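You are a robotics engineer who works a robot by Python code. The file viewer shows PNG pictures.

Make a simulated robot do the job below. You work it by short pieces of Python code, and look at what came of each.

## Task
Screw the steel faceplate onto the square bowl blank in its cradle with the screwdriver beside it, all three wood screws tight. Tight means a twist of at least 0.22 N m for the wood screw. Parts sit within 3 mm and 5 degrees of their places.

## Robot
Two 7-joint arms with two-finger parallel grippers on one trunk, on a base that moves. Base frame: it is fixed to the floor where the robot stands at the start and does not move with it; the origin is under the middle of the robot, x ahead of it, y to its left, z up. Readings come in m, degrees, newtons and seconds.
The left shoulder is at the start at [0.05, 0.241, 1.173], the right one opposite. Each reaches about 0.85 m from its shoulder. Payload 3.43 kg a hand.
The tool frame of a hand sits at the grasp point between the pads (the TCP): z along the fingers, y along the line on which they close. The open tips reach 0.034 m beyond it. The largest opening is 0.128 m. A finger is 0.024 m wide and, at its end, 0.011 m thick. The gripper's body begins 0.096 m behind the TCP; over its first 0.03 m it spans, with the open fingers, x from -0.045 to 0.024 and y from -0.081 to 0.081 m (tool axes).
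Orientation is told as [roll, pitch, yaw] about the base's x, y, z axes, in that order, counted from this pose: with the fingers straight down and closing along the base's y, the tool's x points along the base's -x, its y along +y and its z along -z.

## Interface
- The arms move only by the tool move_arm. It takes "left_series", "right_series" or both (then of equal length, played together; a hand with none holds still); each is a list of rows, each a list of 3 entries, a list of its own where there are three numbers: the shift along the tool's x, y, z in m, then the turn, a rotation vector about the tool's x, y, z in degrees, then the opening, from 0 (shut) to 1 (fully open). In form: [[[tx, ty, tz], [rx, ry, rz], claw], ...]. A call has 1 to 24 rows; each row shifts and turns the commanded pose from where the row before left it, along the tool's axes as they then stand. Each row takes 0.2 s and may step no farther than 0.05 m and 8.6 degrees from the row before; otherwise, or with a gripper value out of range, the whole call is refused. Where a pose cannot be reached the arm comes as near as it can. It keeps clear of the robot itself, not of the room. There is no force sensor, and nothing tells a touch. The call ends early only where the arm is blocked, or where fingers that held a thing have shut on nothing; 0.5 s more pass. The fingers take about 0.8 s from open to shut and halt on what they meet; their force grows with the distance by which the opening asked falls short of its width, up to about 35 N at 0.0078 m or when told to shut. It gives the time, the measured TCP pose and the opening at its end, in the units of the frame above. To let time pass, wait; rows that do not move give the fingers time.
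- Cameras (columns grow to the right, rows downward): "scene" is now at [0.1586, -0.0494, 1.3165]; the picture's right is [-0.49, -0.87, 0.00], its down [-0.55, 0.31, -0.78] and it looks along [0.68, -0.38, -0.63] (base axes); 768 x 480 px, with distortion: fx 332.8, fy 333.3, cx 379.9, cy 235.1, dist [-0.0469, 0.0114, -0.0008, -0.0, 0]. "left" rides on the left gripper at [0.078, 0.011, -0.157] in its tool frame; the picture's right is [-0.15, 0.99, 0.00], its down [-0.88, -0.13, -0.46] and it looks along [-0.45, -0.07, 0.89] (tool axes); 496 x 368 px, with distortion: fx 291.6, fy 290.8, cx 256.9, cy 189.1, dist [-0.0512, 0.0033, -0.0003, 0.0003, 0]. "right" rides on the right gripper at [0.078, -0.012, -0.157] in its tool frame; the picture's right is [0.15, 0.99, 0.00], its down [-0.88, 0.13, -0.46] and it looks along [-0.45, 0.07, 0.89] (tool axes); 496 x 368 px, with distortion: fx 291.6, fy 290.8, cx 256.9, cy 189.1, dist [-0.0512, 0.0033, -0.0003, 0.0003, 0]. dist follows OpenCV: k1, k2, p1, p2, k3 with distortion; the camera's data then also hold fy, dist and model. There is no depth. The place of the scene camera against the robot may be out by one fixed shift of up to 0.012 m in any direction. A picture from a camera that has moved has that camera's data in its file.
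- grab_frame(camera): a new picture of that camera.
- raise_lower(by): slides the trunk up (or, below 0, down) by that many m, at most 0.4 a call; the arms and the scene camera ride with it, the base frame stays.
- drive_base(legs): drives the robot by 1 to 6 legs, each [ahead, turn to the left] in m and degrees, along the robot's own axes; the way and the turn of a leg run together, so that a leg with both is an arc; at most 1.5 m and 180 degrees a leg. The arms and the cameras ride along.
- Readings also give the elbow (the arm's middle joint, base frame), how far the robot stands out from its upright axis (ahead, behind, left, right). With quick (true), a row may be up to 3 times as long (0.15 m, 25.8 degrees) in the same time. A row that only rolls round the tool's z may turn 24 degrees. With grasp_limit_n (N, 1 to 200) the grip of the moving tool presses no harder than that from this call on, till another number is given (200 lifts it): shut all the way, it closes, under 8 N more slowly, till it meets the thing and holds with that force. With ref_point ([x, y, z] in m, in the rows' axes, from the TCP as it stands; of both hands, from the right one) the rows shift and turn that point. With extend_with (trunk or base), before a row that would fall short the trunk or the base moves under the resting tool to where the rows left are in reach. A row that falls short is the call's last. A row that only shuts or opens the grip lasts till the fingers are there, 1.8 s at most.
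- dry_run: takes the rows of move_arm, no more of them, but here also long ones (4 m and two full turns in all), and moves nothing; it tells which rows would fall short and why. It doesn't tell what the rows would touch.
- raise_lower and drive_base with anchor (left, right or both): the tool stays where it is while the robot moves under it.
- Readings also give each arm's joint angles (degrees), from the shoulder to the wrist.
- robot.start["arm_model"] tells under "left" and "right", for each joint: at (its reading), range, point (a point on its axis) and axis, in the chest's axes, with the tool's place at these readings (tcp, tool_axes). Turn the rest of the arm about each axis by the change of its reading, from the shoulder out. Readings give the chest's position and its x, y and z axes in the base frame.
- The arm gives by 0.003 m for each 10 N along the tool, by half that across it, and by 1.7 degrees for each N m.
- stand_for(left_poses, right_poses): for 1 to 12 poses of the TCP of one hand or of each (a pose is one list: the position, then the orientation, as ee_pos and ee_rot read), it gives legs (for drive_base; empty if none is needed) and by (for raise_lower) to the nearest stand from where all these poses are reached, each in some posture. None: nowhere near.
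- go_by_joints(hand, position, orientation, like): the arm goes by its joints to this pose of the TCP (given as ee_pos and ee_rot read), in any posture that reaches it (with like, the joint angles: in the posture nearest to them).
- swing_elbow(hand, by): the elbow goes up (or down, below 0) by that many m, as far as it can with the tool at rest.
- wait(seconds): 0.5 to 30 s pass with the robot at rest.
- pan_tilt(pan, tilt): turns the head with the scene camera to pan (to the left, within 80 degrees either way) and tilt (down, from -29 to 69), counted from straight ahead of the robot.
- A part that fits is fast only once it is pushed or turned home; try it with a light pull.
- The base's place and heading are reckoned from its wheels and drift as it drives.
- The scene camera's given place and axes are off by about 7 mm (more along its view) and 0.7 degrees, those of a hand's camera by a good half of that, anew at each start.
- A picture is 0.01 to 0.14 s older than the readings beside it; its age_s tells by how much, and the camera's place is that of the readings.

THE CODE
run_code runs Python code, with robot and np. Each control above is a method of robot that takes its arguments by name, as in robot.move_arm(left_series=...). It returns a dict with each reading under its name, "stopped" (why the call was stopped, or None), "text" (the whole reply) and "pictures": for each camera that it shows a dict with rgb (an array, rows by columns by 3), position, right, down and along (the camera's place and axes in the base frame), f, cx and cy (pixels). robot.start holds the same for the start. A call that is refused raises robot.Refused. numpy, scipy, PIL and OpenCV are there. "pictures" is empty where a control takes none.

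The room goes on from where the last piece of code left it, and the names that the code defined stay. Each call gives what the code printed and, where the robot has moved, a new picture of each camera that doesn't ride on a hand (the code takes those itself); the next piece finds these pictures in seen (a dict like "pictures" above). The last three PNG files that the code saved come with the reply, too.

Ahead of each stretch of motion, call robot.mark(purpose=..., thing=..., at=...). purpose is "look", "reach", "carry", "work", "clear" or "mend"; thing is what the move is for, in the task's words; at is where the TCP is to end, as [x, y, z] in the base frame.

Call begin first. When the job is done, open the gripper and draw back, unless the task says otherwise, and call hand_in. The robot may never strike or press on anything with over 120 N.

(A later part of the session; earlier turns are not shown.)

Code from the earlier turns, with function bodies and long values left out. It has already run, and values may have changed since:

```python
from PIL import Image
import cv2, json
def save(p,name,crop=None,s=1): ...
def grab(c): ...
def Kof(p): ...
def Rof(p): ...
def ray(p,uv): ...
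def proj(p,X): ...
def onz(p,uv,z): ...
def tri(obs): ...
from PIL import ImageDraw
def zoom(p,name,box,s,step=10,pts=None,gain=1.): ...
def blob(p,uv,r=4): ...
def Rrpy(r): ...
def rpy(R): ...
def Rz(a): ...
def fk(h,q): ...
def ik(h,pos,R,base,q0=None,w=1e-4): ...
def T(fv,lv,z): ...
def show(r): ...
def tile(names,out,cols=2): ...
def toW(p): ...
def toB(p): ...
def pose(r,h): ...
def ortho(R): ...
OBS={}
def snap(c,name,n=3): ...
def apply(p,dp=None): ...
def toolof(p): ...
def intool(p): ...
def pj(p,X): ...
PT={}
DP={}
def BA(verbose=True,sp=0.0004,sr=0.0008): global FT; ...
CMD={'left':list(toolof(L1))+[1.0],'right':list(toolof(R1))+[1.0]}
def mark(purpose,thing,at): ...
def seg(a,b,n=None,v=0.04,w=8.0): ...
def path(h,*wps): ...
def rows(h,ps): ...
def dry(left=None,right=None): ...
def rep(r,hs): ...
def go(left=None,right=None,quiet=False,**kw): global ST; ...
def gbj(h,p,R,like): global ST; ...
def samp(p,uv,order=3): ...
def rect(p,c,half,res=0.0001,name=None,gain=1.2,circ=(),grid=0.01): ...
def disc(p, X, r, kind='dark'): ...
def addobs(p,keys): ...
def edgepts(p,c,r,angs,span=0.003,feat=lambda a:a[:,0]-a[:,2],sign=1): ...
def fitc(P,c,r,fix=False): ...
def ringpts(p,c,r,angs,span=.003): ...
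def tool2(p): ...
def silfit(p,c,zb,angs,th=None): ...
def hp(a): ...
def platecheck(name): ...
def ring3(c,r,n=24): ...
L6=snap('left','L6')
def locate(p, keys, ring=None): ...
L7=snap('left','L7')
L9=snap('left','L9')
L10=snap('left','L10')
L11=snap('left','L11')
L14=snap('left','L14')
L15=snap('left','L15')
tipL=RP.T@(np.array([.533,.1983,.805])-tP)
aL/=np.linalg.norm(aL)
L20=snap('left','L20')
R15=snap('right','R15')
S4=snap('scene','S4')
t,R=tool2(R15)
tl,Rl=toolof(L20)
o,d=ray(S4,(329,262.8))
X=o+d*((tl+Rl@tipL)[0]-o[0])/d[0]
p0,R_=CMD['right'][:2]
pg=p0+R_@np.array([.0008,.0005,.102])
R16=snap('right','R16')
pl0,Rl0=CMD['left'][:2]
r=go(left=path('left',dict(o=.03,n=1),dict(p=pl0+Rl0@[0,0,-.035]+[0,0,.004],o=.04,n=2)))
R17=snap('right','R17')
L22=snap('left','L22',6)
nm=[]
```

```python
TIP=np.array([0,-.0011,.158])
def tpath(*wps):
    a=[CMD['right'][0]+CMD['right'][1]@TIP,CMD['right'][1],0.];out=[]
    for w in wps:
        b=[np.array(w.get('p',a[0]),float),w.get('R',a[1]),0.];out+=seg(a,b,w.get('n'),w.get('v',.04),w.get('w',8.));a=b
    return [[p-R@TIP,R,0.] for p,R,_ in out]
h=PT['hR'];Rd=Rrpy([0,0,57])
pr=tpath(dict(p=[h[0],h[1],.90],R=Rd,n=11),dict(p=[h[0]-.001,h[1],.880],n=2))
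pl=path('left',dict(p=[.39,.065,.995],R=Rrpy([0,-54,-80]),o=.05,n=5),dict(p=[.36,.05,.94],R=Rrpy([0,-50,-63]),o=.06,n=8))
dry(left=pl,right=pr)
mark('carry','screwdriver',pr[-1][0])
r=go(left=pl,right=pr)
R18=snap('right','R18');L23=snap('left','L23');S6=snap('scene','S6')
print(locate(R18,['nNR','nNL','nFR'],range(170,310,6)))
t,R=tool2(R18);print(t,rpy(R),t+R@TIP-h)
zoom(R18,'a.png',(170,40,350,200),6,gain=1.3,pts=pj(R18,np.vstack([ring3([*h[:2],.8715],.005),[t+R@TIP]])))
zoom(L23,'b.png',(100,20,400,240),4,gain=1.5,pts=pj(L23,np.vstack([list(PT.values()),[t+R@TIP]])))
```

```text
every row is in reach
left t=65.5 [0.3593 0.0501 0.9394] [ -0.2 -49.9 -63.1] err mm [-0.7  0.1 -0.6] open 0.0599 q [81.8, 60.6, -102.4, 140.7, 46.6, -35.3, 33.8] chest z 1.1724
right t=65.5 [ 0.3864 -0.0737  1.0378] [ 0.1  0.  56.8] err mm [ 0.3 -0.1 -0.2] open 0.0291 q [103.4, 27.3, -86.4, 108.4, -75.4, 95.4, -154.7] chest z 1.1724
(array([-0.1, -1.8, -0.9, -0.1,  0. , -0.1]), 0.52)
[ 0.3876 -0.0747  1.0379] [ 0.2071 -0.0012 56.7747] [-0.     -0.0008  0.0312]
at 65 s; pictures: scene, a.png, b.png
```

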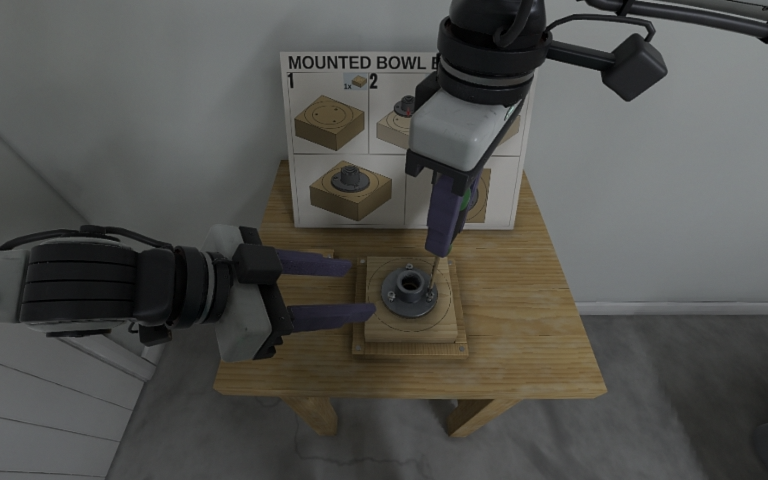

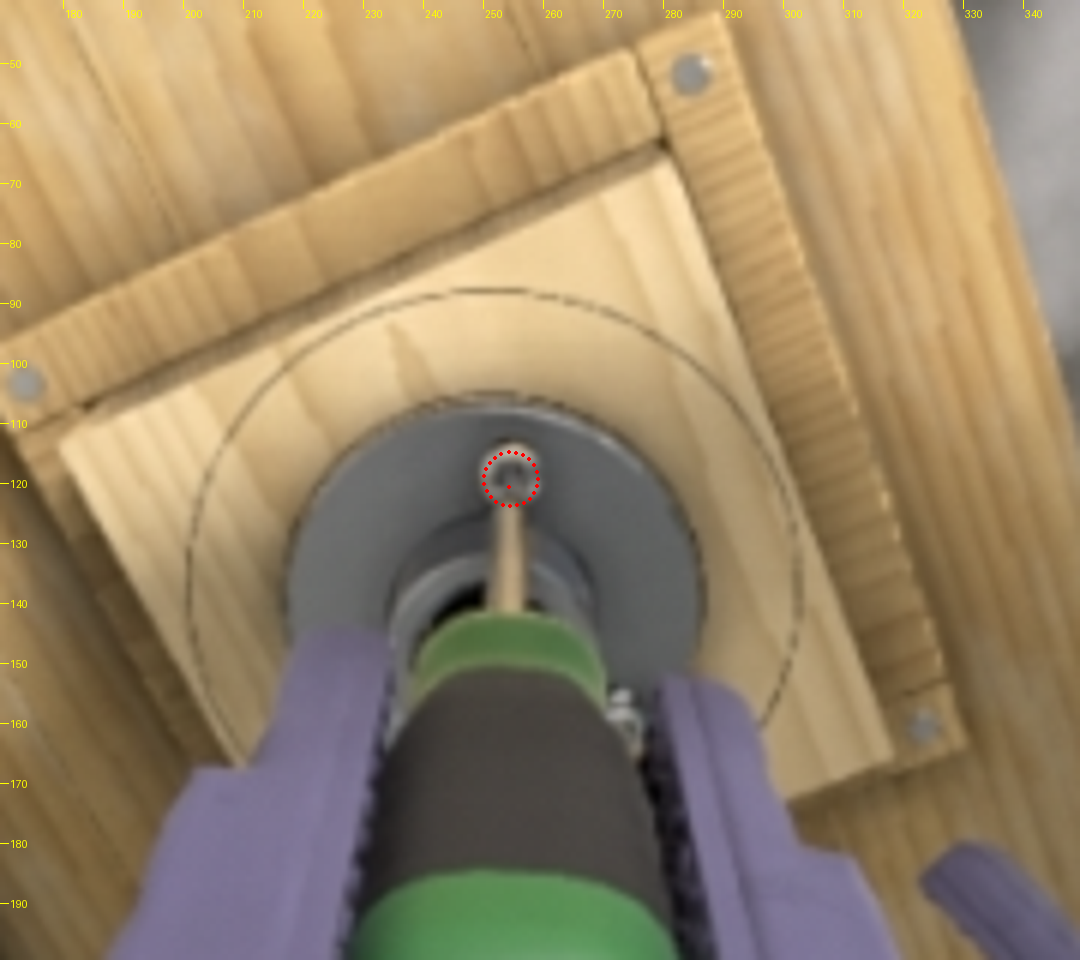

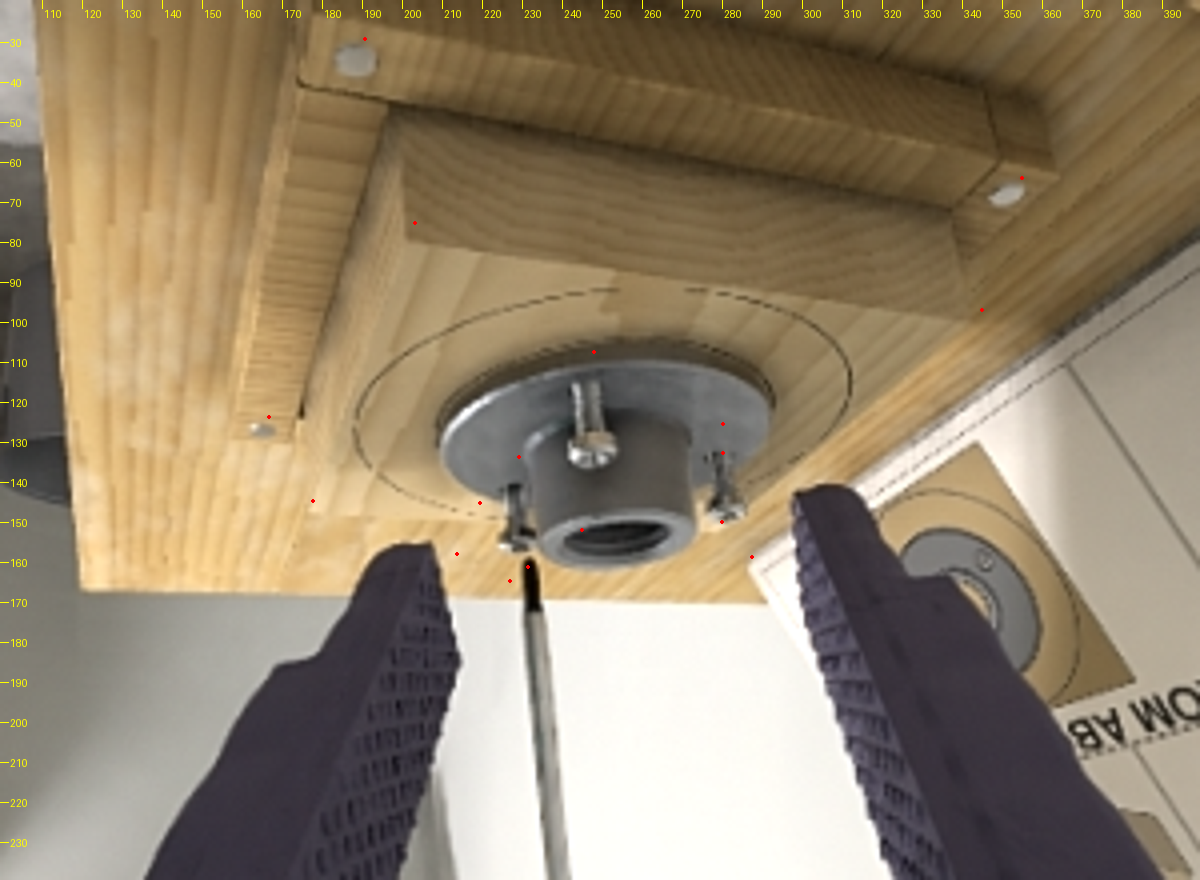

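```python
OBS['L23']={'nNL':(188.3,34.3),'nFL':(351,67.7),'nNR':(164.9,126.7),'cNL':(201,79.5),'cFL':(342,100.5),'cNR':(175.5,148)}
addobs(R18,['nNR','nNL','nFR']);OBS['R18'].update(cFR=(179.2,112.8),cNL=(318.7,165.6),cNR=(280.7,66))
addobs(R15,['nNR','nNL','nFR']);addobs(L15,['nNR','nNL','nFL'])
OBS['R8'].pop('cFR');OBS['R8'].pop('cNL')
BA(sp=.0009,sr=.001);BC=(PT['hL']+PT['hR']+PT['hF'])/3;h=PT['hR']
print(locate(S6,['nNR','nNL'],range(170,300,6)))
t,R=tool2(R18);print(t,t+R@TIP-h)
mod=np.vstack([ring3([*h[:2],h[2]+.0225],.005),ring3([*h[:2],h[2]+.006],.0035),[t+R@TIP],[t+R@(TIP-[0,0,.016])]])
zoom(L23,'a1.png',(210,132,250,182),14,gain=1.5,pts=pj(L23,mod));zoom(S6,'a2.png',(412,265,452,315),14,gain=2,pts=pj(S6,mod));zoom(R18,'a3.png',(235,100,275,150),14,gain=1.5,pts=pj(R18,mod))
tile(['a1.png','a2.png','a3.png'],'a.png',3)
```

```text
S1 (0.22, {}, array([ 0.1, -0. ,  0. , -0. , -0. , -0.1]))
L1 (0.15, {}, array([ 0.3, -0.7, -0.2, -0.2, -0.1, -0. ]))
R1 (0.16, {}, array([ 0.2,  0.4,  0.3,  0.4, -0.2, -0.4]))
R2 (0.07, {}, array([-0.5, -0.3,  0.4,  0.1, -0.1,  0.4]))
R4 (0.27, {}, array([-0.2,  1. , -0.2,  0. ,  0.4,  0.7]))
L2 (0.17, {}, array([-0.4, -0.8,  0.2, -0.3,  0.2, -0.1]))
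R5 (0.05, {}, array([-0.5, -0.3,  0.3, -0.1,  0.1,  0.2]))
R6 (0.09, {}, array([ 0. , -0.4,  0.8, -0.1, -0. , -0.4]))
R7 (0.26, {}, array([ 1. ,  0.6,  0.1,  0. , -0.4, -0.4]))
L5 (0.12, {}, array([ 0.7, -0. ,  0.7, -0.1, -0.4, -0.2]))
R8 (0.09, {}, array([-0.5, -0.1,  0.1,  0.1,  0.1,  0.4]))
L15 (0.09, {}, array([ 0.6,  0.9,  0.6,  0.4, -0.4, -0.2]))
L16 (0.08, {}, array([-1. , -0.1, -0.5, -0. ,  0.2,  0. ]))
R15 (0.07, {}, array([-0.5, -0.5, -1.4, -0.5,  0.3, -0. ]))
R18 (0.28, {'cNR': [0.8, -0.4]}, array([-0.2, -0.9, -0.7, -0.4,  0.1, -0.2]))
L23 (0.22, {}, array([ 1.1,  2. , -0.8,  0.5, -0.3,  0.7]))
left [ 0.2  0.3  0.5  0.4 -0.3 -0.1 -0.3 -0.3]
right [ 0.2  0.   0.2  0.  -0.2 -0.1 -0.2  0.3]
{'scene': array([ 0.    , -0.004 ,  0.003 ,  0.0009,  0.0077,  0.0083]), 'left': array([ 0.0007,  0.0022,  0.0049,  0.0078,  0.0052, -0.0017]), 'right': array([ 0.0012,  0.0012,  0.0015,  0.0011,  0.0032, -0.0034])} [0.0115 0.0331]
bL [0.5707 0.1588 0.8051]; bR [ 0.5617 -0.2602  0.8039]; blk [0.5486 0.1977 0.8075]; cFL [0.4702 0.016  0.8497]; cFR [ 0.4674 -0.1132  0.8496]; cNL [0.3406 0.0189 0.8497]; cNR [ 0.3383 -0.1108  0.8496]; hF [ 0.4358 -0.048   0.8495]; hL [ 0.3889 -0.0192  0.8497]; hR [ 0.3876 -0.0745  0.8498]; hub [ 0.4326 -0.2343  0.8282]; kFL [0.5129 0.2016 0.8154]; mL [0.4992 0.1951 0.8137]; mR [0.4969 0.0853 0.8138]; nFL [0.4805 0.0259 0.8197]; nFR [ 0.4772 -0.1236  0.8198]; nNL [0.3311 0.029  0.8199]; nNR [ 0.3278 -0.1202  0.8198]; pF [ 0.465  -0.2308  0.8058]; pL [ 0.4147 -0.2072  0.8058]; pR [ 0.4189 -0.2625  0.8059]; root [0.6315 0.1948 0.8139]; s1 [0.499  0.1803 0.826 ]; s2 [0.4982 0.1403 0.826 ]; s3 [0.4972 0.1004 0.826 ]; tip [0.5323 0.1981 0.8058]; 
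(array([-0.3, -0.4,  0. , -0.1, -0. , -0.2]), 0.83)
[ 0.3874 -0.0738  1.038 ] [0.0003 0.0003 0.0302]
at 65 s; pictures: a.png
```

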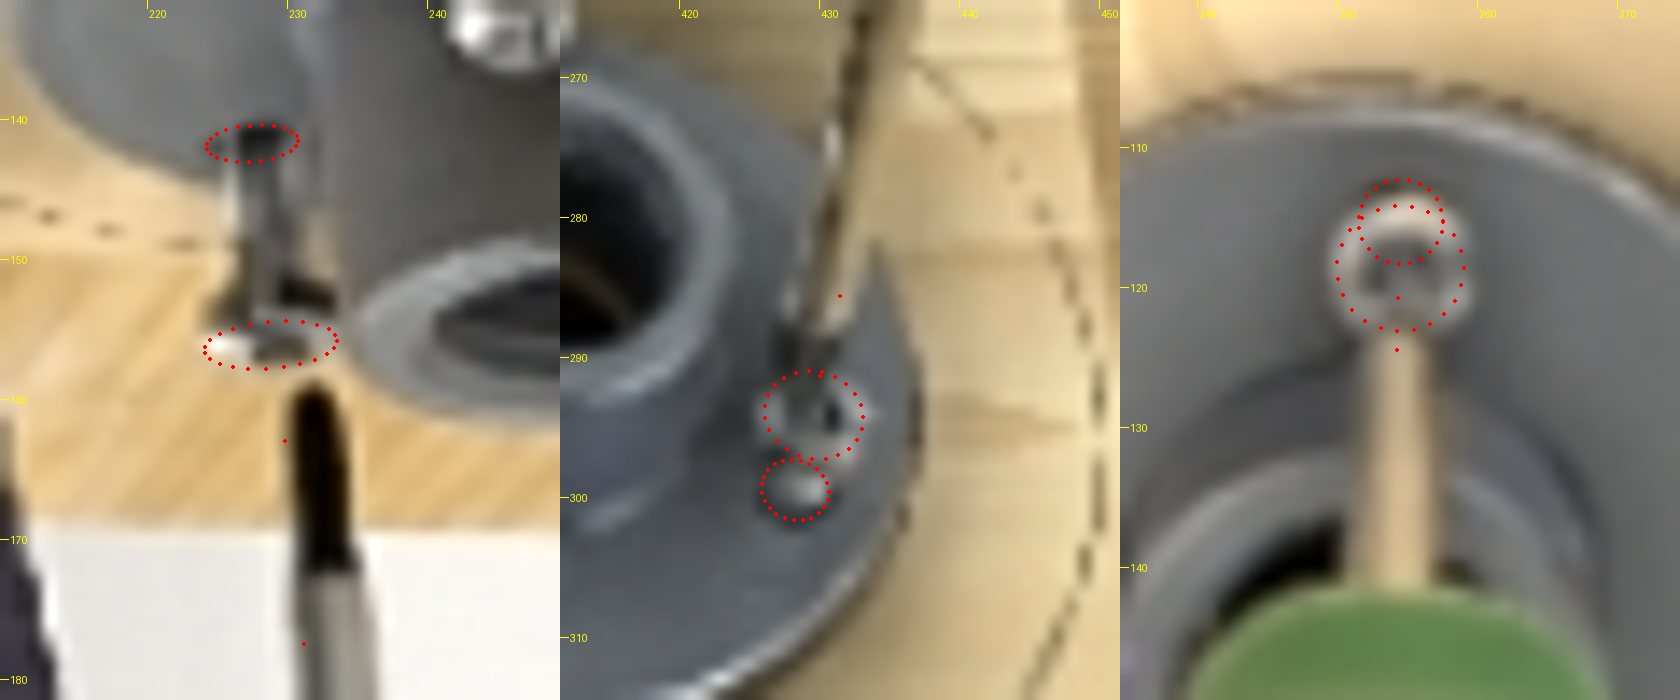

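```python
Xt,e1=tri([(L23,(231.8,158.7)),(S6,(428.9,292.3)),(R18,(254.3,122))])
Xb,e2=tri([(L23,(232.9,173.2)),(S6,(429.6,286.8)),(R18,(254.3,125.8))])
print(Xt-h,R.T@(Xt-t),e1);print(Xb-h,R.T@(Xb-t),e2)
g=L23['rgb'].mean(2)
cs=[]
for v in range(178,262,6):
    row=g[v,220:250];bg=np.median(np.r_[row[:4],row[-4:]]);m=np.clip((bg-row)/(0.18*bg),0,1);cs.append((220+(m*np.arange(30)).sum()/m.sum(),v,m.sum()))
for u,v,w in cs:
    o,d=ray(L23,(u,v));o=R.T@(o-t);d=R.T@d;X=o+d*(-.0009-o[1])/d[1];print(round(u,1),v,round(w,1),X)
zoom(L23,'a.png',(190,130,300,290),6,gain=1.)
```

```text
[0.0016 0.002  0.026 ] [-0.0021 -0.0013  0.1622] [[-0.7, -0.0], [-0.5, -0.3], [-0.3, -0.3]]
[0.0014 0.0024 0.0421] [-0.0024 -0.0008  0.1462] [[-0.4, -0.1], [-0.1, -0.3], [-0.1, -0.0]]
231.5 178 7.9 [-0.0005 -0.0009  0.1413]
231.9 184 8.8 [-0.0002 -0.0009  0.1349]
232.4 190 7.9 [-0.0001 -0.0009  0.1285]
233.5 196 8.0 [-0.0007 -0.0009  0.122 ]
234.1 202 7.7 [-0.0009 -0.0009  0.1157]
234.6 208 7.6 [-0.0007 -0.0009  0.1095]
235.1 214 7.4 [-0.0005 -0.0009  0.1034]
235.4 220 7.3 [-0.0002 -0.0009  0.0974]
235.7 226 7.4 [ 0.0001 -0.0009  0.0913]
236.2 232 7.1 [ 0.0002 -0.0009  0.0854]
237.2 238 7.8 [-0.0003 -0.0009  0.0793]
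237.5 244 7.2 [ 0.0001 -0.0009  0.0735]
238.0 250 7.4 [ 0.0002 -0.0009  0.0676]
238.1 256 8.5 [ 0.0007 -0.0009  0.0619]
at 65 s; pictures: a.png
```

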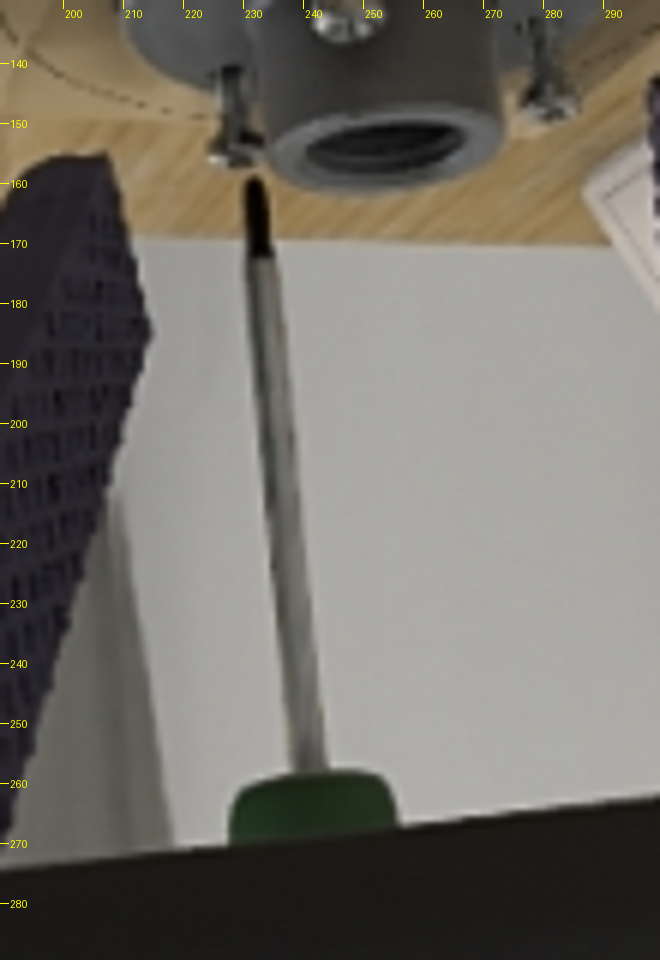

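```python
TIP=np.array([-.0024,-.0012,.162])
def ctip(): return CMD['right'][0]+CMD['right'][1]@TIP
OFF=(h+[.0019,.002,.026])-ctip();print(OFF)
def aim(h,dz): return h+[0,0,dz]-OFF
def look(h,name='a.png',dz=.0225):
    global Lc,Sc,Rc
    Lc=snap('left','Lc');Sc=snap('scene','Sc');Rc=snap('right','Rc')
    Lc['t0']=L23['t0'];Lc['R0']=L23['R0'];apply(Lc,DP['L23'])
    sh=cv2.phaseCorrelate(L23['rgb'][20:110,150:370].mean(2),Lc['rgb'][20:110,150:370].mean(2),cv2.createHanningWindow((220,90),cv2.CV_64F))[0]
    Lc['cx']+=sh[0];Lc['cy']+=sh[1]
    locate(Sc,['nNR','nNL'],range(170,300,6))
    mod=np.vstack([ring3([*h[:2],h[2]+dz],.005,13),ring3([*h[:2],h[2]+.006],.0035,9),[h+[0,0,.04]],[h+[0,0,.05]]])
    for i,(p,gn) in enumerate(((Lc,1.5),(Sc,2))):
        u,v=np.round(pj(p,h+[0,0,.024])[0]).astype(int);zoom(p,'a%d.png'%i,(u-17,v-25,u+17,v+25),14,gain=gn,pts=pj(p,mod))
    zoom(Rc,'a2.png',(237,100,271,150),14,gain=1.5);tile(['a0.png','a1.png','a2.png'],name,3)
    return sh
def bitpos(p,h):
    # black bit against the brighter shaft: height of its upper end and sideways offset
    zs=np.arange(.012,.06,.0002);side=np.cross(h-p['position'],[0,0,1]);side/=np.linalg.norm(side)
    ss=np.arange(-.005,.00501,.0002);X=h+zs[:,None,None]*np.array([0,0,1.])+ss[None,:,None]*side
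    a=samp(p,pj(p,X.reshape(-1,3))).mean(1).reshape(len(zs),-1)
    from scipy.ndimage import uniform_filter
    b=uniform_filter(a,(45,15),mode='nearest');i,j=np.unravel_index(np.argmin(b),b.shape)
    col=a[:,max(j-5,0):j+6].mean(1);gr=np.gradient(col);k=i+np.argmax(gr[i:i+60])
    return round(zs[k]*1e3-16.1,1),round(ss[j]*1e3,1),round(b.min())
print(bitpos(L23,h))
mark('work','right wood screw',aim(h,.0185)+[0,0,.162])
r=go(right=tpath(dict(p=aim(h,.025),n=1),dict(p=aim(h,.0185),n=3)))
print(look(h),bitpos(Lc,h))
```

```text
[ 0.0011 -0.0002 -0.0002]
(np.float64(24.9), np.float64(-2.8), 7)
right t=66.6 [ 0.3839 -0.0764  1.0322] [ 0.  -0.1 56.6] err mm [-0.3 -0.8  1.7] open 0.0291 q [102.9, 27.9, -86.7, 109.7, -76.2, 94.8, -154.1] chest z 1.1724
(0.4993618299148608, 0.22023861466798422) (np.float64(19.7), np.float64(0.2), 8)
at 67 s; pictures: scene, a.png
```

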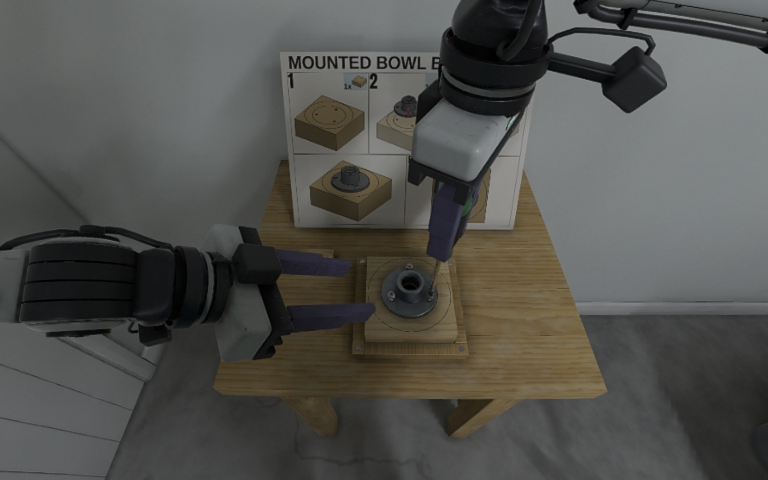

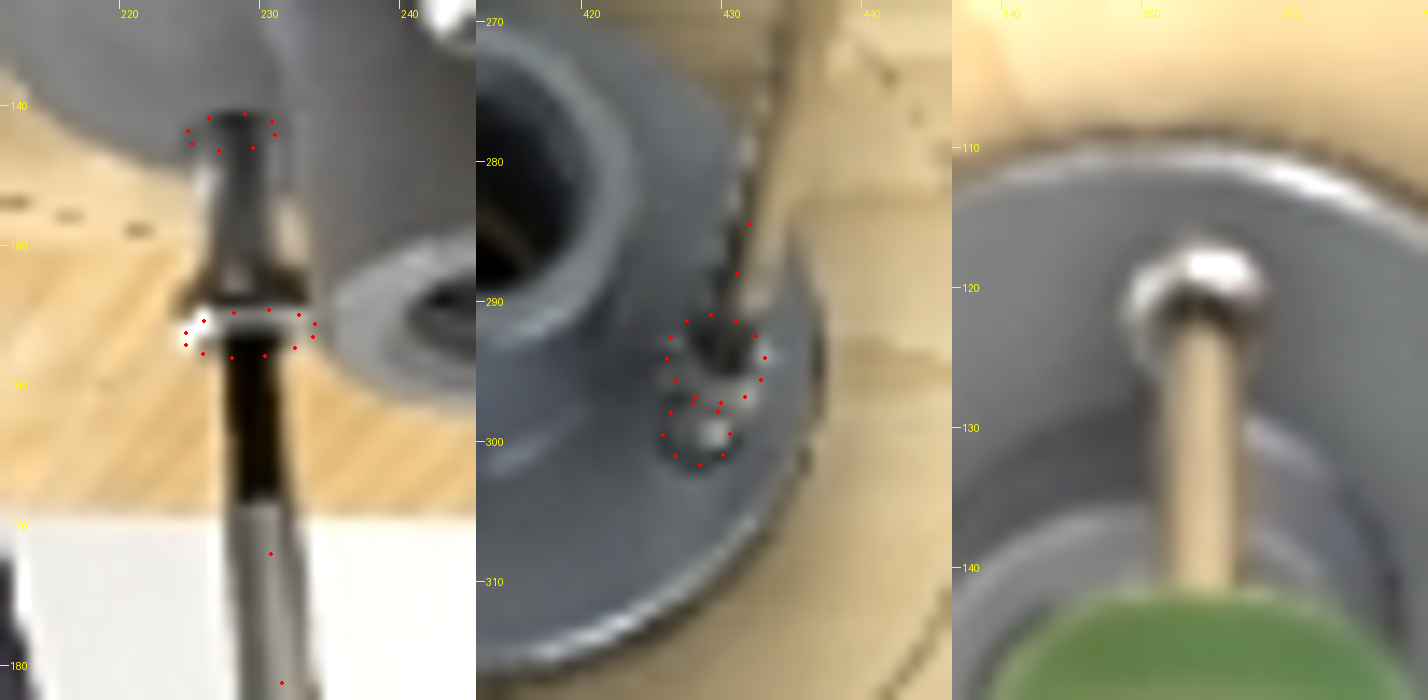

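```python
YAW=57.
def spin(y0,y1,p0,p1,n=None):
    n=n or int(np.ceil(abs(y1-y0)/22.6));out=[]
    for k in range(1,n+1):
        R=Rrpy([0,0,y0+(y1-y0)*k/n]);out.append([p0+(p1-p0)*k/n-R@TIP,R,0.])
    return out
ps=spin(YAW,YAW-22.5,aim(h,.0185),aim(h,.0172))+spin(YAW-22.5,YAW-270,aim(h,.0172),aim(h,.0155))
dry(right=ps)
r=go(right=ps);YAW-=270
print(r['text'][:300])
print(look(h),bitpos(Lc,h))
```

```text
every row is in reach
right t=69.5 [ 0.3876 -0.0762  1.0292] [ -0.2  -0.1 147.7] err mm [-0.2  0.3  1.7] open 0.0291 q [128.3, 23.2, -116.0, 109.1, -58.5, 72.1, 104.9] chest z 1.1722
clock: 69.5
left_ee_pos: [0.5913, -0.2539, 0.9391]
left_ee_rot: [-0.2, -49.9, -76.1]
left_opening: 0.0599
left_joint angles: [83.2, 60.4, -103.8, 140.8, 46.4, -34.8, 34.5]
left_elbow: [0.5563, 0.2174, 1.1445]
right_ee_pos: [0.5907, -0.3836, 1.0292]
right_ee_rot: [-0.2, -0.1, 134.7]
right_opening: 0.
(1.5242206171945867, 0.7339815200909712) (np.float64(16.1), np.float64(1.4), 9)
at 69 s; pictures: scene, a.png
```

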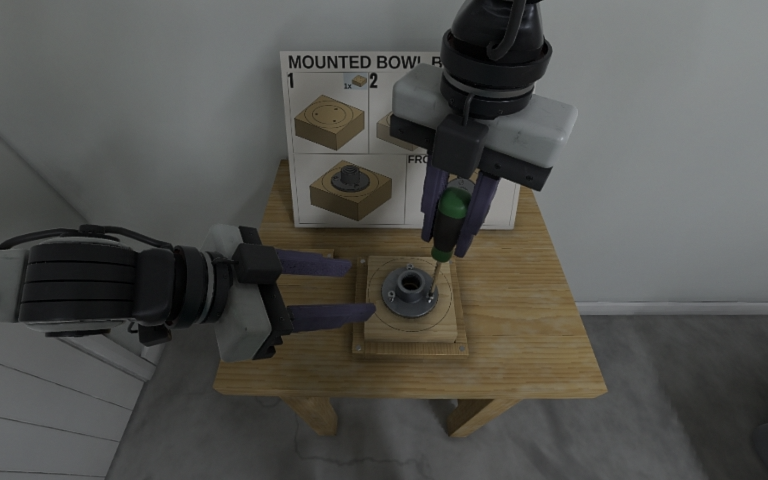

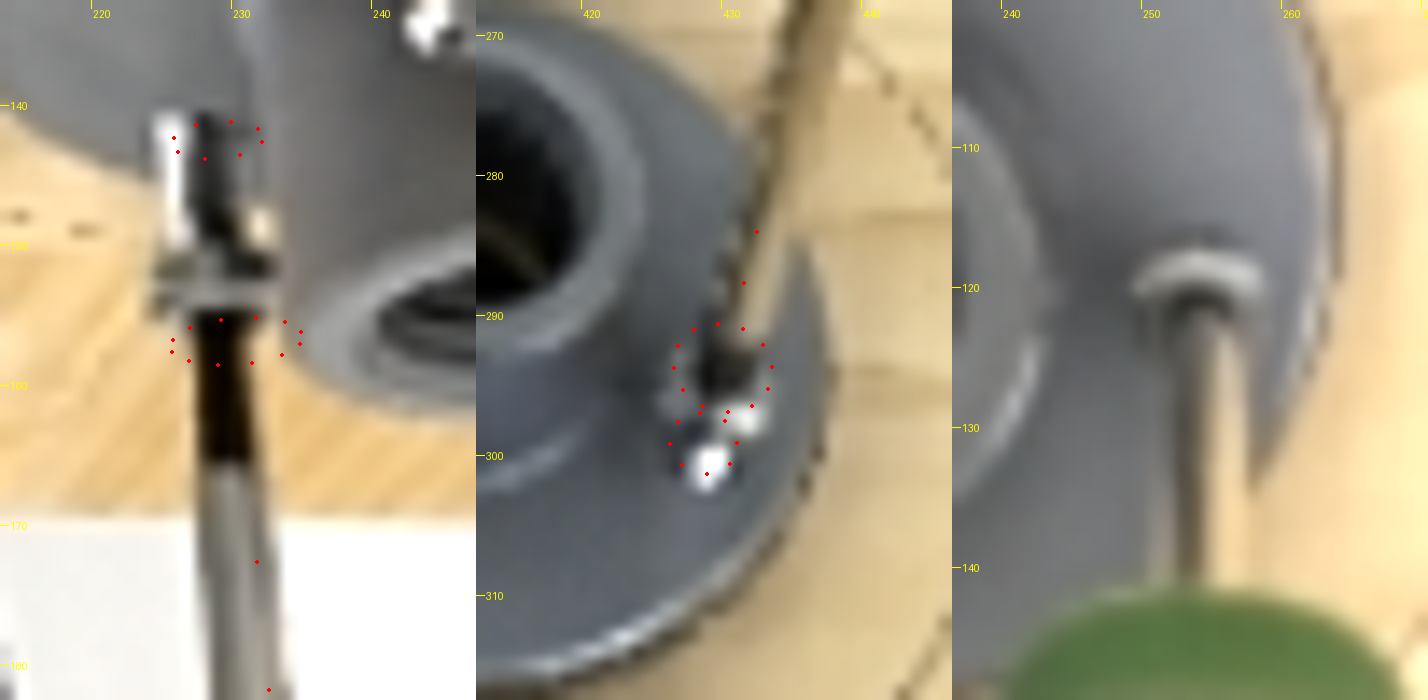

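```python
def look(h,name='a.png',dz=.0225):
    global Lc,Sc,Rc
    Lc=snap('left','Lc');Sc=snap('scene','Sc');Rc=snap('right','Rc')
    Lc['t0']=L23['t0'];Lc['R0']=L23['R0'];apply(Lc,DP['L23'])
    sh=np.mean([disc(Lc,PT[k],.004,'grey')-disc(L23,PT[k],.004,'grey') for k in('nNL','nFL','nNR')],0)
    Lc['cx']+=sh[0];Lc['cy']+=sh[1]
    locate(Sc,['nNR','nNL'],range(170,300,6))
    mod=np.vstack([ring3([*h[:2],h[2]+dz],.005,13),ring3([*h[:2],h[2]+.006],.0035,9),[h+[0,0,.04]],[h+[0,0,.05]]])
    for i,(p,gn) in enumerate(((Lc,1.5),(Sc,2))):
        u,v=np.round(pj(p,h+[0,0,.022])[0]).astype(int);zoom(p,'x%d.png'%i,(u-17,v-20,u+17,v+20),14,gain=gn,pts=pj(p,mod))
    zoom(Rc,'x2.png',(237,103,271,143),14,gain=1.5);tile(['x0.png','x1.png','x2.png'],name,3)
    return np.round(sh,2)
ps=spin(YAW,YAW+2,aim(h,.0155),aim(h,.023),2)+spin(YAW+2,60,aim(h,.023),aim(h,.023),12)
r=go(right=ps);YAW=60.
print(look(h,'a.png',.0205),bitpos(Lc,h))
r=go(right=spin(60,60,aim(h,.023),aim(h,.0152),2))
print(look(h,'b.png',.0205),bitpos(Lc,h))
```

```text
right t=72.9 [ 0.3843 -0.0762  1.0336] [ 0.1  0.  59.8] err mm [ 0.1 -0.5 -1.4] open 0.0292 q [102.4, 27.8, -85.7, 109.3, -76.1, 95.7, -157.2] chest z 1.173
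[0.23 0.53] (np.float64(22.3), np.float64(0.6), 10)
right t=73.5 [ 0.3837 -0.0749  1.0292] [-0.2 -0.1 59.4] err mm [-0.5  0.8  2. ] open 0.0292 q [101.9, 27.8, -86.1, 109.9, -77.0, 95.2, -156.6] chest z 1.1731
[0.39 0.28] (np.float64(16.5), np.float64(0.4), 7)
at 74 s; pictures: scene, a.png, b.png
```

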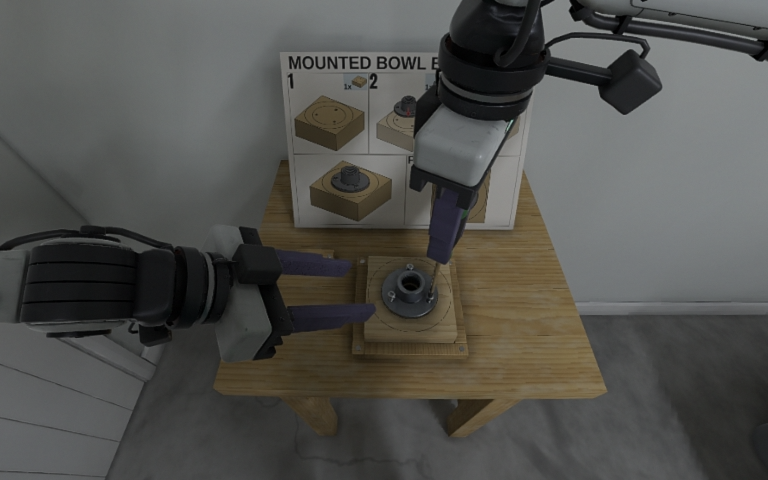

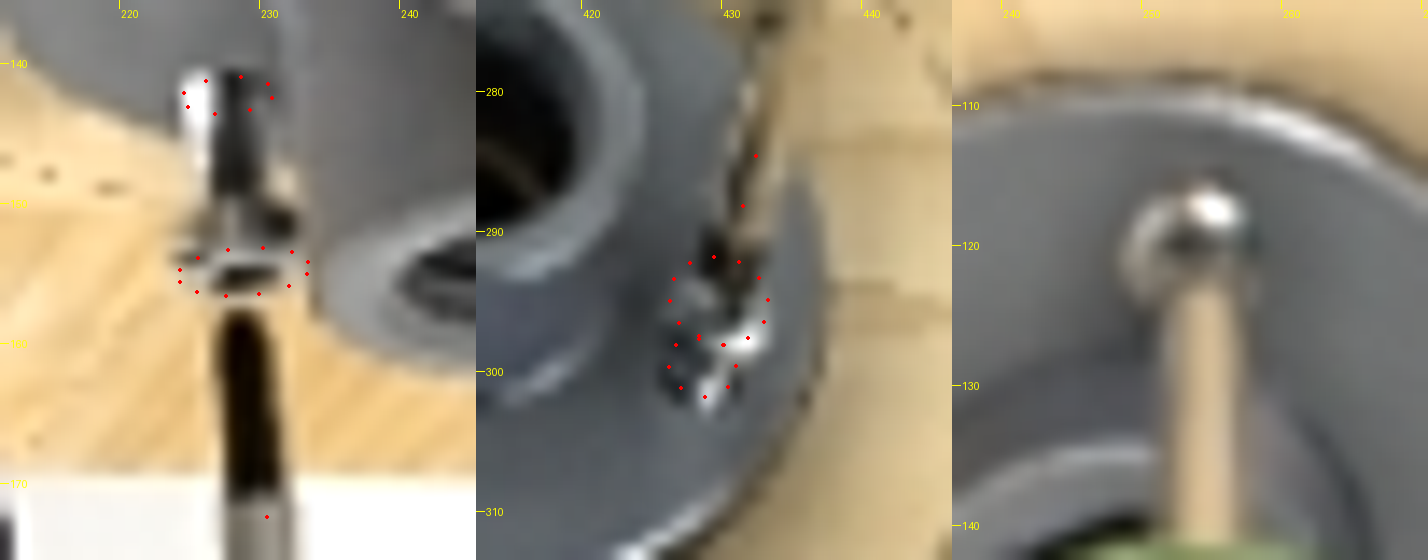

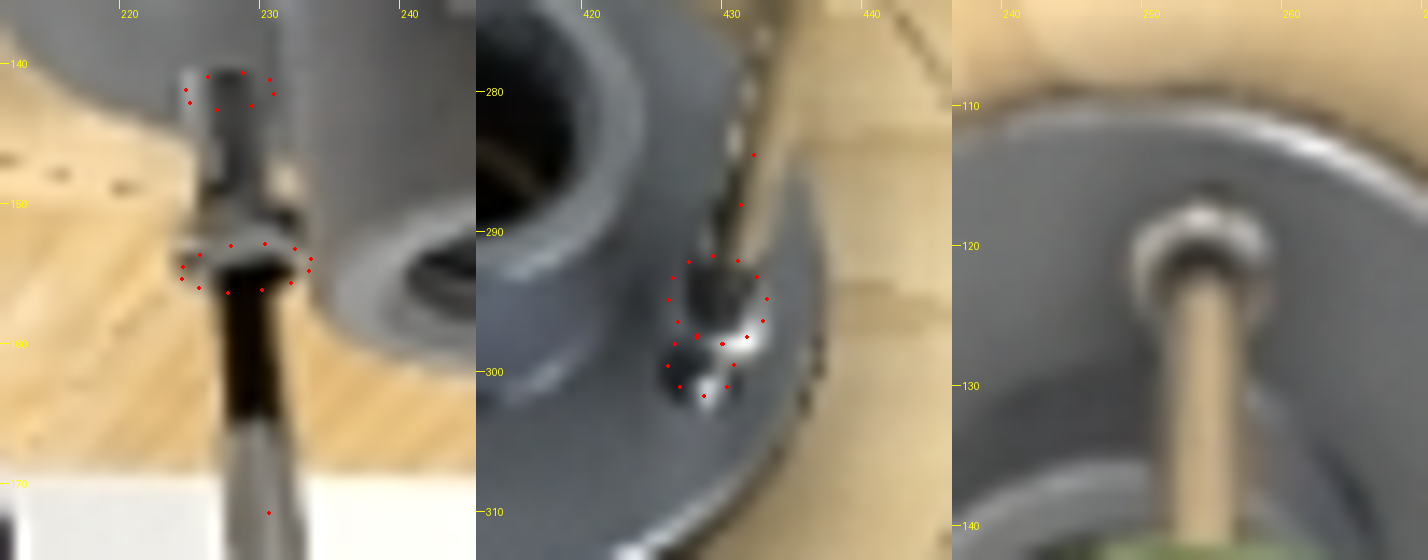

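```python
LOG=[]
def lag(r): return round((rpy(pose(r,'right')[1])[2]-YAW+180)%360-180,2)
def meas(r,h,name,dz):
    look(h,name,dz);b=bitpos(Lc,h);t,R=toolof(Rc)
    tz=(pose(r,'right')[0][2]+t[2])/2-.162+OFF[2]-h[2]
    l2=round((rpy(R)[2]-YAW+180)%360-180,2)
    print('yaw %.0f bit %.1f side %.1f | hand %.1f cmd %.1f | lag %.2f %.2f tilt %s open %.4f J7 %.1f t %.1f'%(YAW,b[0],b[1],tz*1e3,(ctip()+OFF-h)[2]*1e3,lag(r),l2,np.round(rpy(R)[:2],2),r['right_opening'],r['right_joint angles'][6],r['clock']))
    LOG.append((YAW,b,tz,lag(r),l2,Rc,Lc));return b[0]*1e-3
def stroke(h,b,y1,adv=None):
    global YAW
    adv=PITCH*(YAW-y1)/360 if adv is None else adv
    return spin(YAW,y1,aim(h,b-.0018),aim(h,b-.0018-adv))
def back(h,b,y0):
    global YAW
    ps=spin(YAW,YAW+2,ctip(),aim(h,b+.0062),2)+spin(YAW+2,y0,aim(h,b+.0062),aim(h,b+.0062))+spin(y0,y0,aim(h,b+.0062),aim(h,b-.0015),2);YAW=y0;return ps
PITCH=.0026
b=.0165
r=go(right=stroke(h,b,-213),quiet=True);YAW=-213.;b=meas(r,h,'a.png',b+.002)
for nm in('b.png','c.png'):
    assert not r['stopped'] and b>.0115
    ps=back(h,b,60.);ps+=stroke(h,b,-213)
    r=go(right=ps[:16],quiet=True);b0=meas(r,h,nm,b+.004);assert abs(b0-b)<.0016
    r=go(right=ps[16:],quiet=True);YAW=-213.;b=meas(r,h,nm,b+.002)
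```

```text
yaw -213 bit 14.7 side 0.2 | hand 15.5 cmd 12.7 | lag 1.05 1.07 tilt [-0.15 -0.01] open 0.0292 J7 106.2 t 76.6
yaw 60 bit 15.1 side 0.2 | hand 15.1 cmd 13.2 | lag -0.35 -0.19 tilt [-0.35 -0.21] open 0.0292 J7 -156.6 t 80.2
yaw -213 bit 12.9 side 0.2 | hand 13.2 cmd 10.9 | lag 1.25 1.19 tilt [-0.33  0.07] open 0.0289 J7 107.2 t 83.2
yaw 60 bit 12.9 side 0.4 | hand 13.4 cmd 11.4 | lag -0.25 -0.29 tilt [-0.15  0.2 ] open 0.0289 J7 -156.7 t 86.9
yaw -213 bit 10.7 side 0.4 | hand 11.3 cmd 9.1 | lag 1.05 1.06 tilt [-0.14  0.01] open 0.0288 J7 108.4 t 90.1
at 90 s; pictures: scene, a.png, b.png, c.png
```

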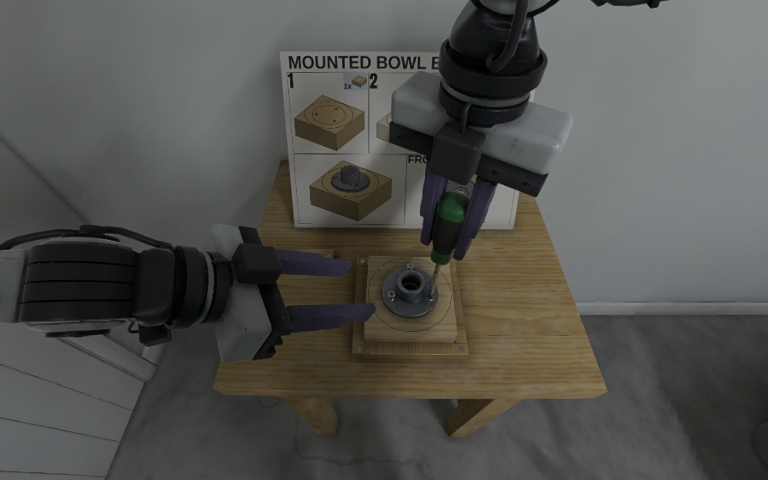

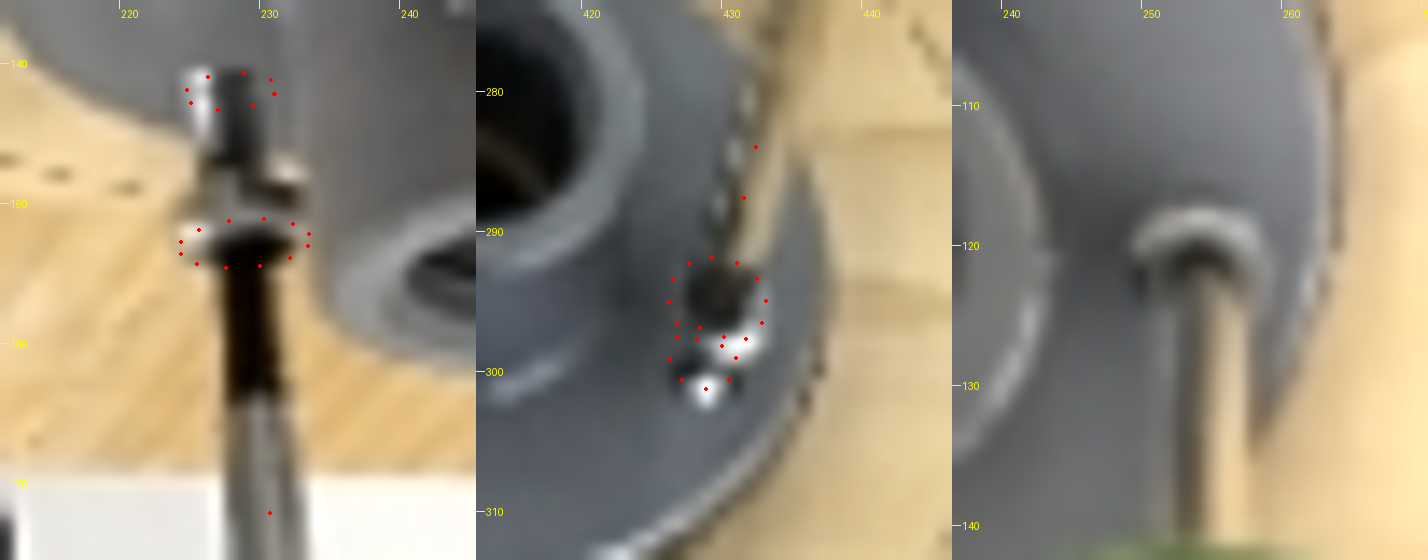

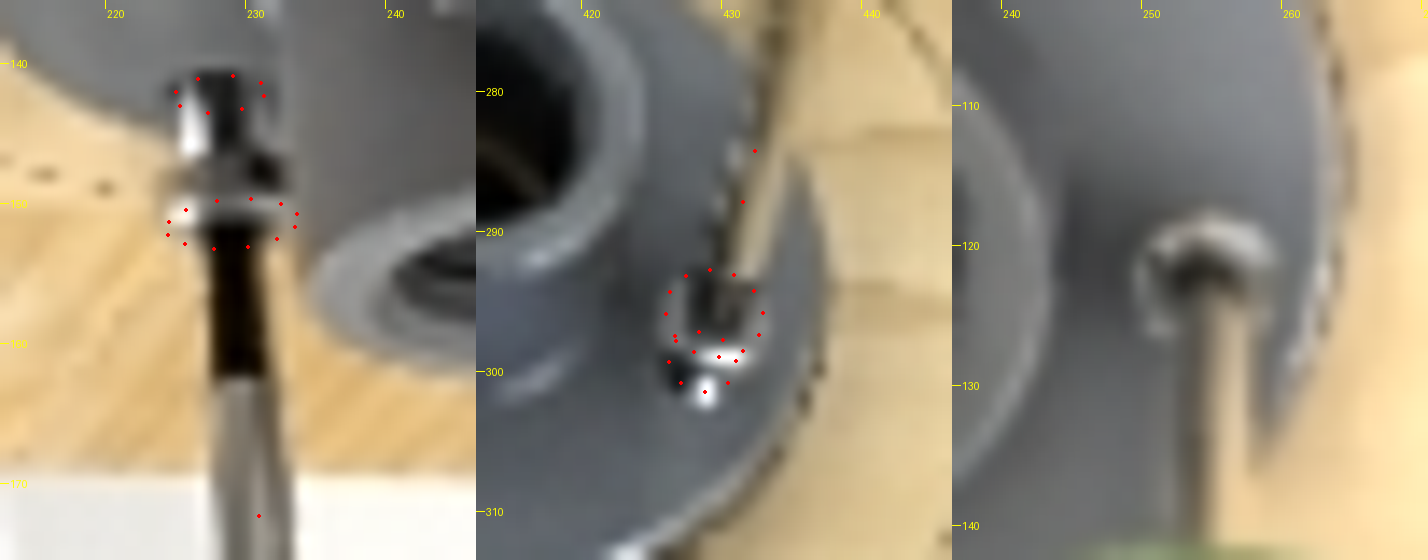

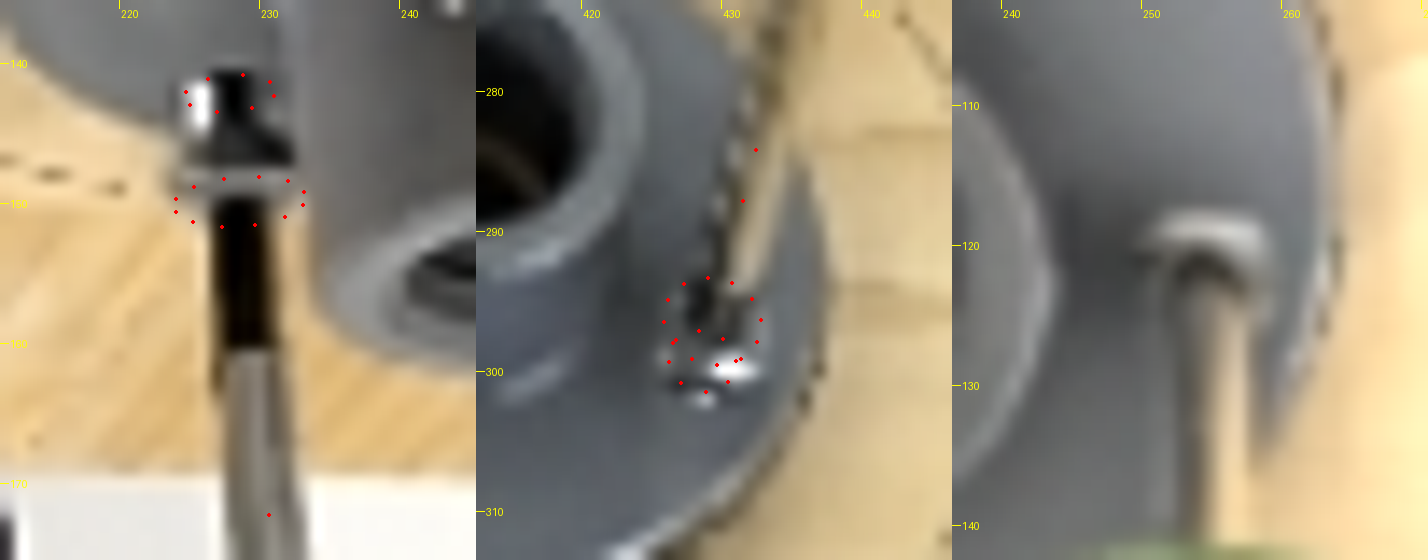

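```python
ps=back(h,b,60.);ps+=stroke(h,b,-213)
r=go(right=ps[:16],quiet=True);b0=meas(r,h,'a.png',b+.004);assert abs(b0-b)<.0016
r=go(right=ps[16:],quiet=True);YAW=-213.;b=meas(r,h,'a.png',b+.002)
def side(p,h,name,gain=1.6):
    zs=np.arange(.03,-.004,-.00006);sd=np.cross(h-p['position'],[0,0,1]);sd/=np.linalg.norm(sd);ss=np.arange(-.011,.011,.00006)
    X=h+zs[:,None,None]*np.array([0,0,1.])+ss[None,:,None]*sd
    a=samp(p,pj(p,X.reshape(-1,3))).reshape(len(zs),-1,3);im=Image.fromarray(np.clip(a*gain,0,255).astype(np.uint8));d=ImageDraw.Draw(im)
    for z in range(0,30,2):
        y=(.03-z*1e-3)/.00006;d.line([(0,y),(12,y)],fill=(255,0,0));d.text((14,y-5),str(z),fill=(255,0,0))
    im.save(name)
side(Lc,PT['hL'],'x0.png');side(L23,PT['hR'],'x1.png');side(Lc,PT['hR'],'x2.png');side(Lc,PT['hF'],'x3.png');tile(['x%d.png'%i for i in range(4)],'b.png',4)
for i,p in enumerate((R18,LOG[-2][5],LOG[-1][5])): zoom(p,'x%d.png'%i,(215,135,295,255),6,gain=1.6)
tile(['x%d.png'%i for i in range(3)],'c.png',3)
```

```text
yaw 60 bit 10.7 side 0.4 | hand 11.4 cmd 9.2 | lag -0.15 -0.18 tilt [-0.13  0.04] open 0.0288 J7 -156.6 t 93.6
yaw -213 bit 8.5 side 0.4 | hand 9.4 cmd 6.9 | lag 0.85 0.70 tilt [-0.19  0.22] open 0.0288 J7 109.7 t 96.7
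at 97 s; pictures: scene, a.png, b.png, c.png
```

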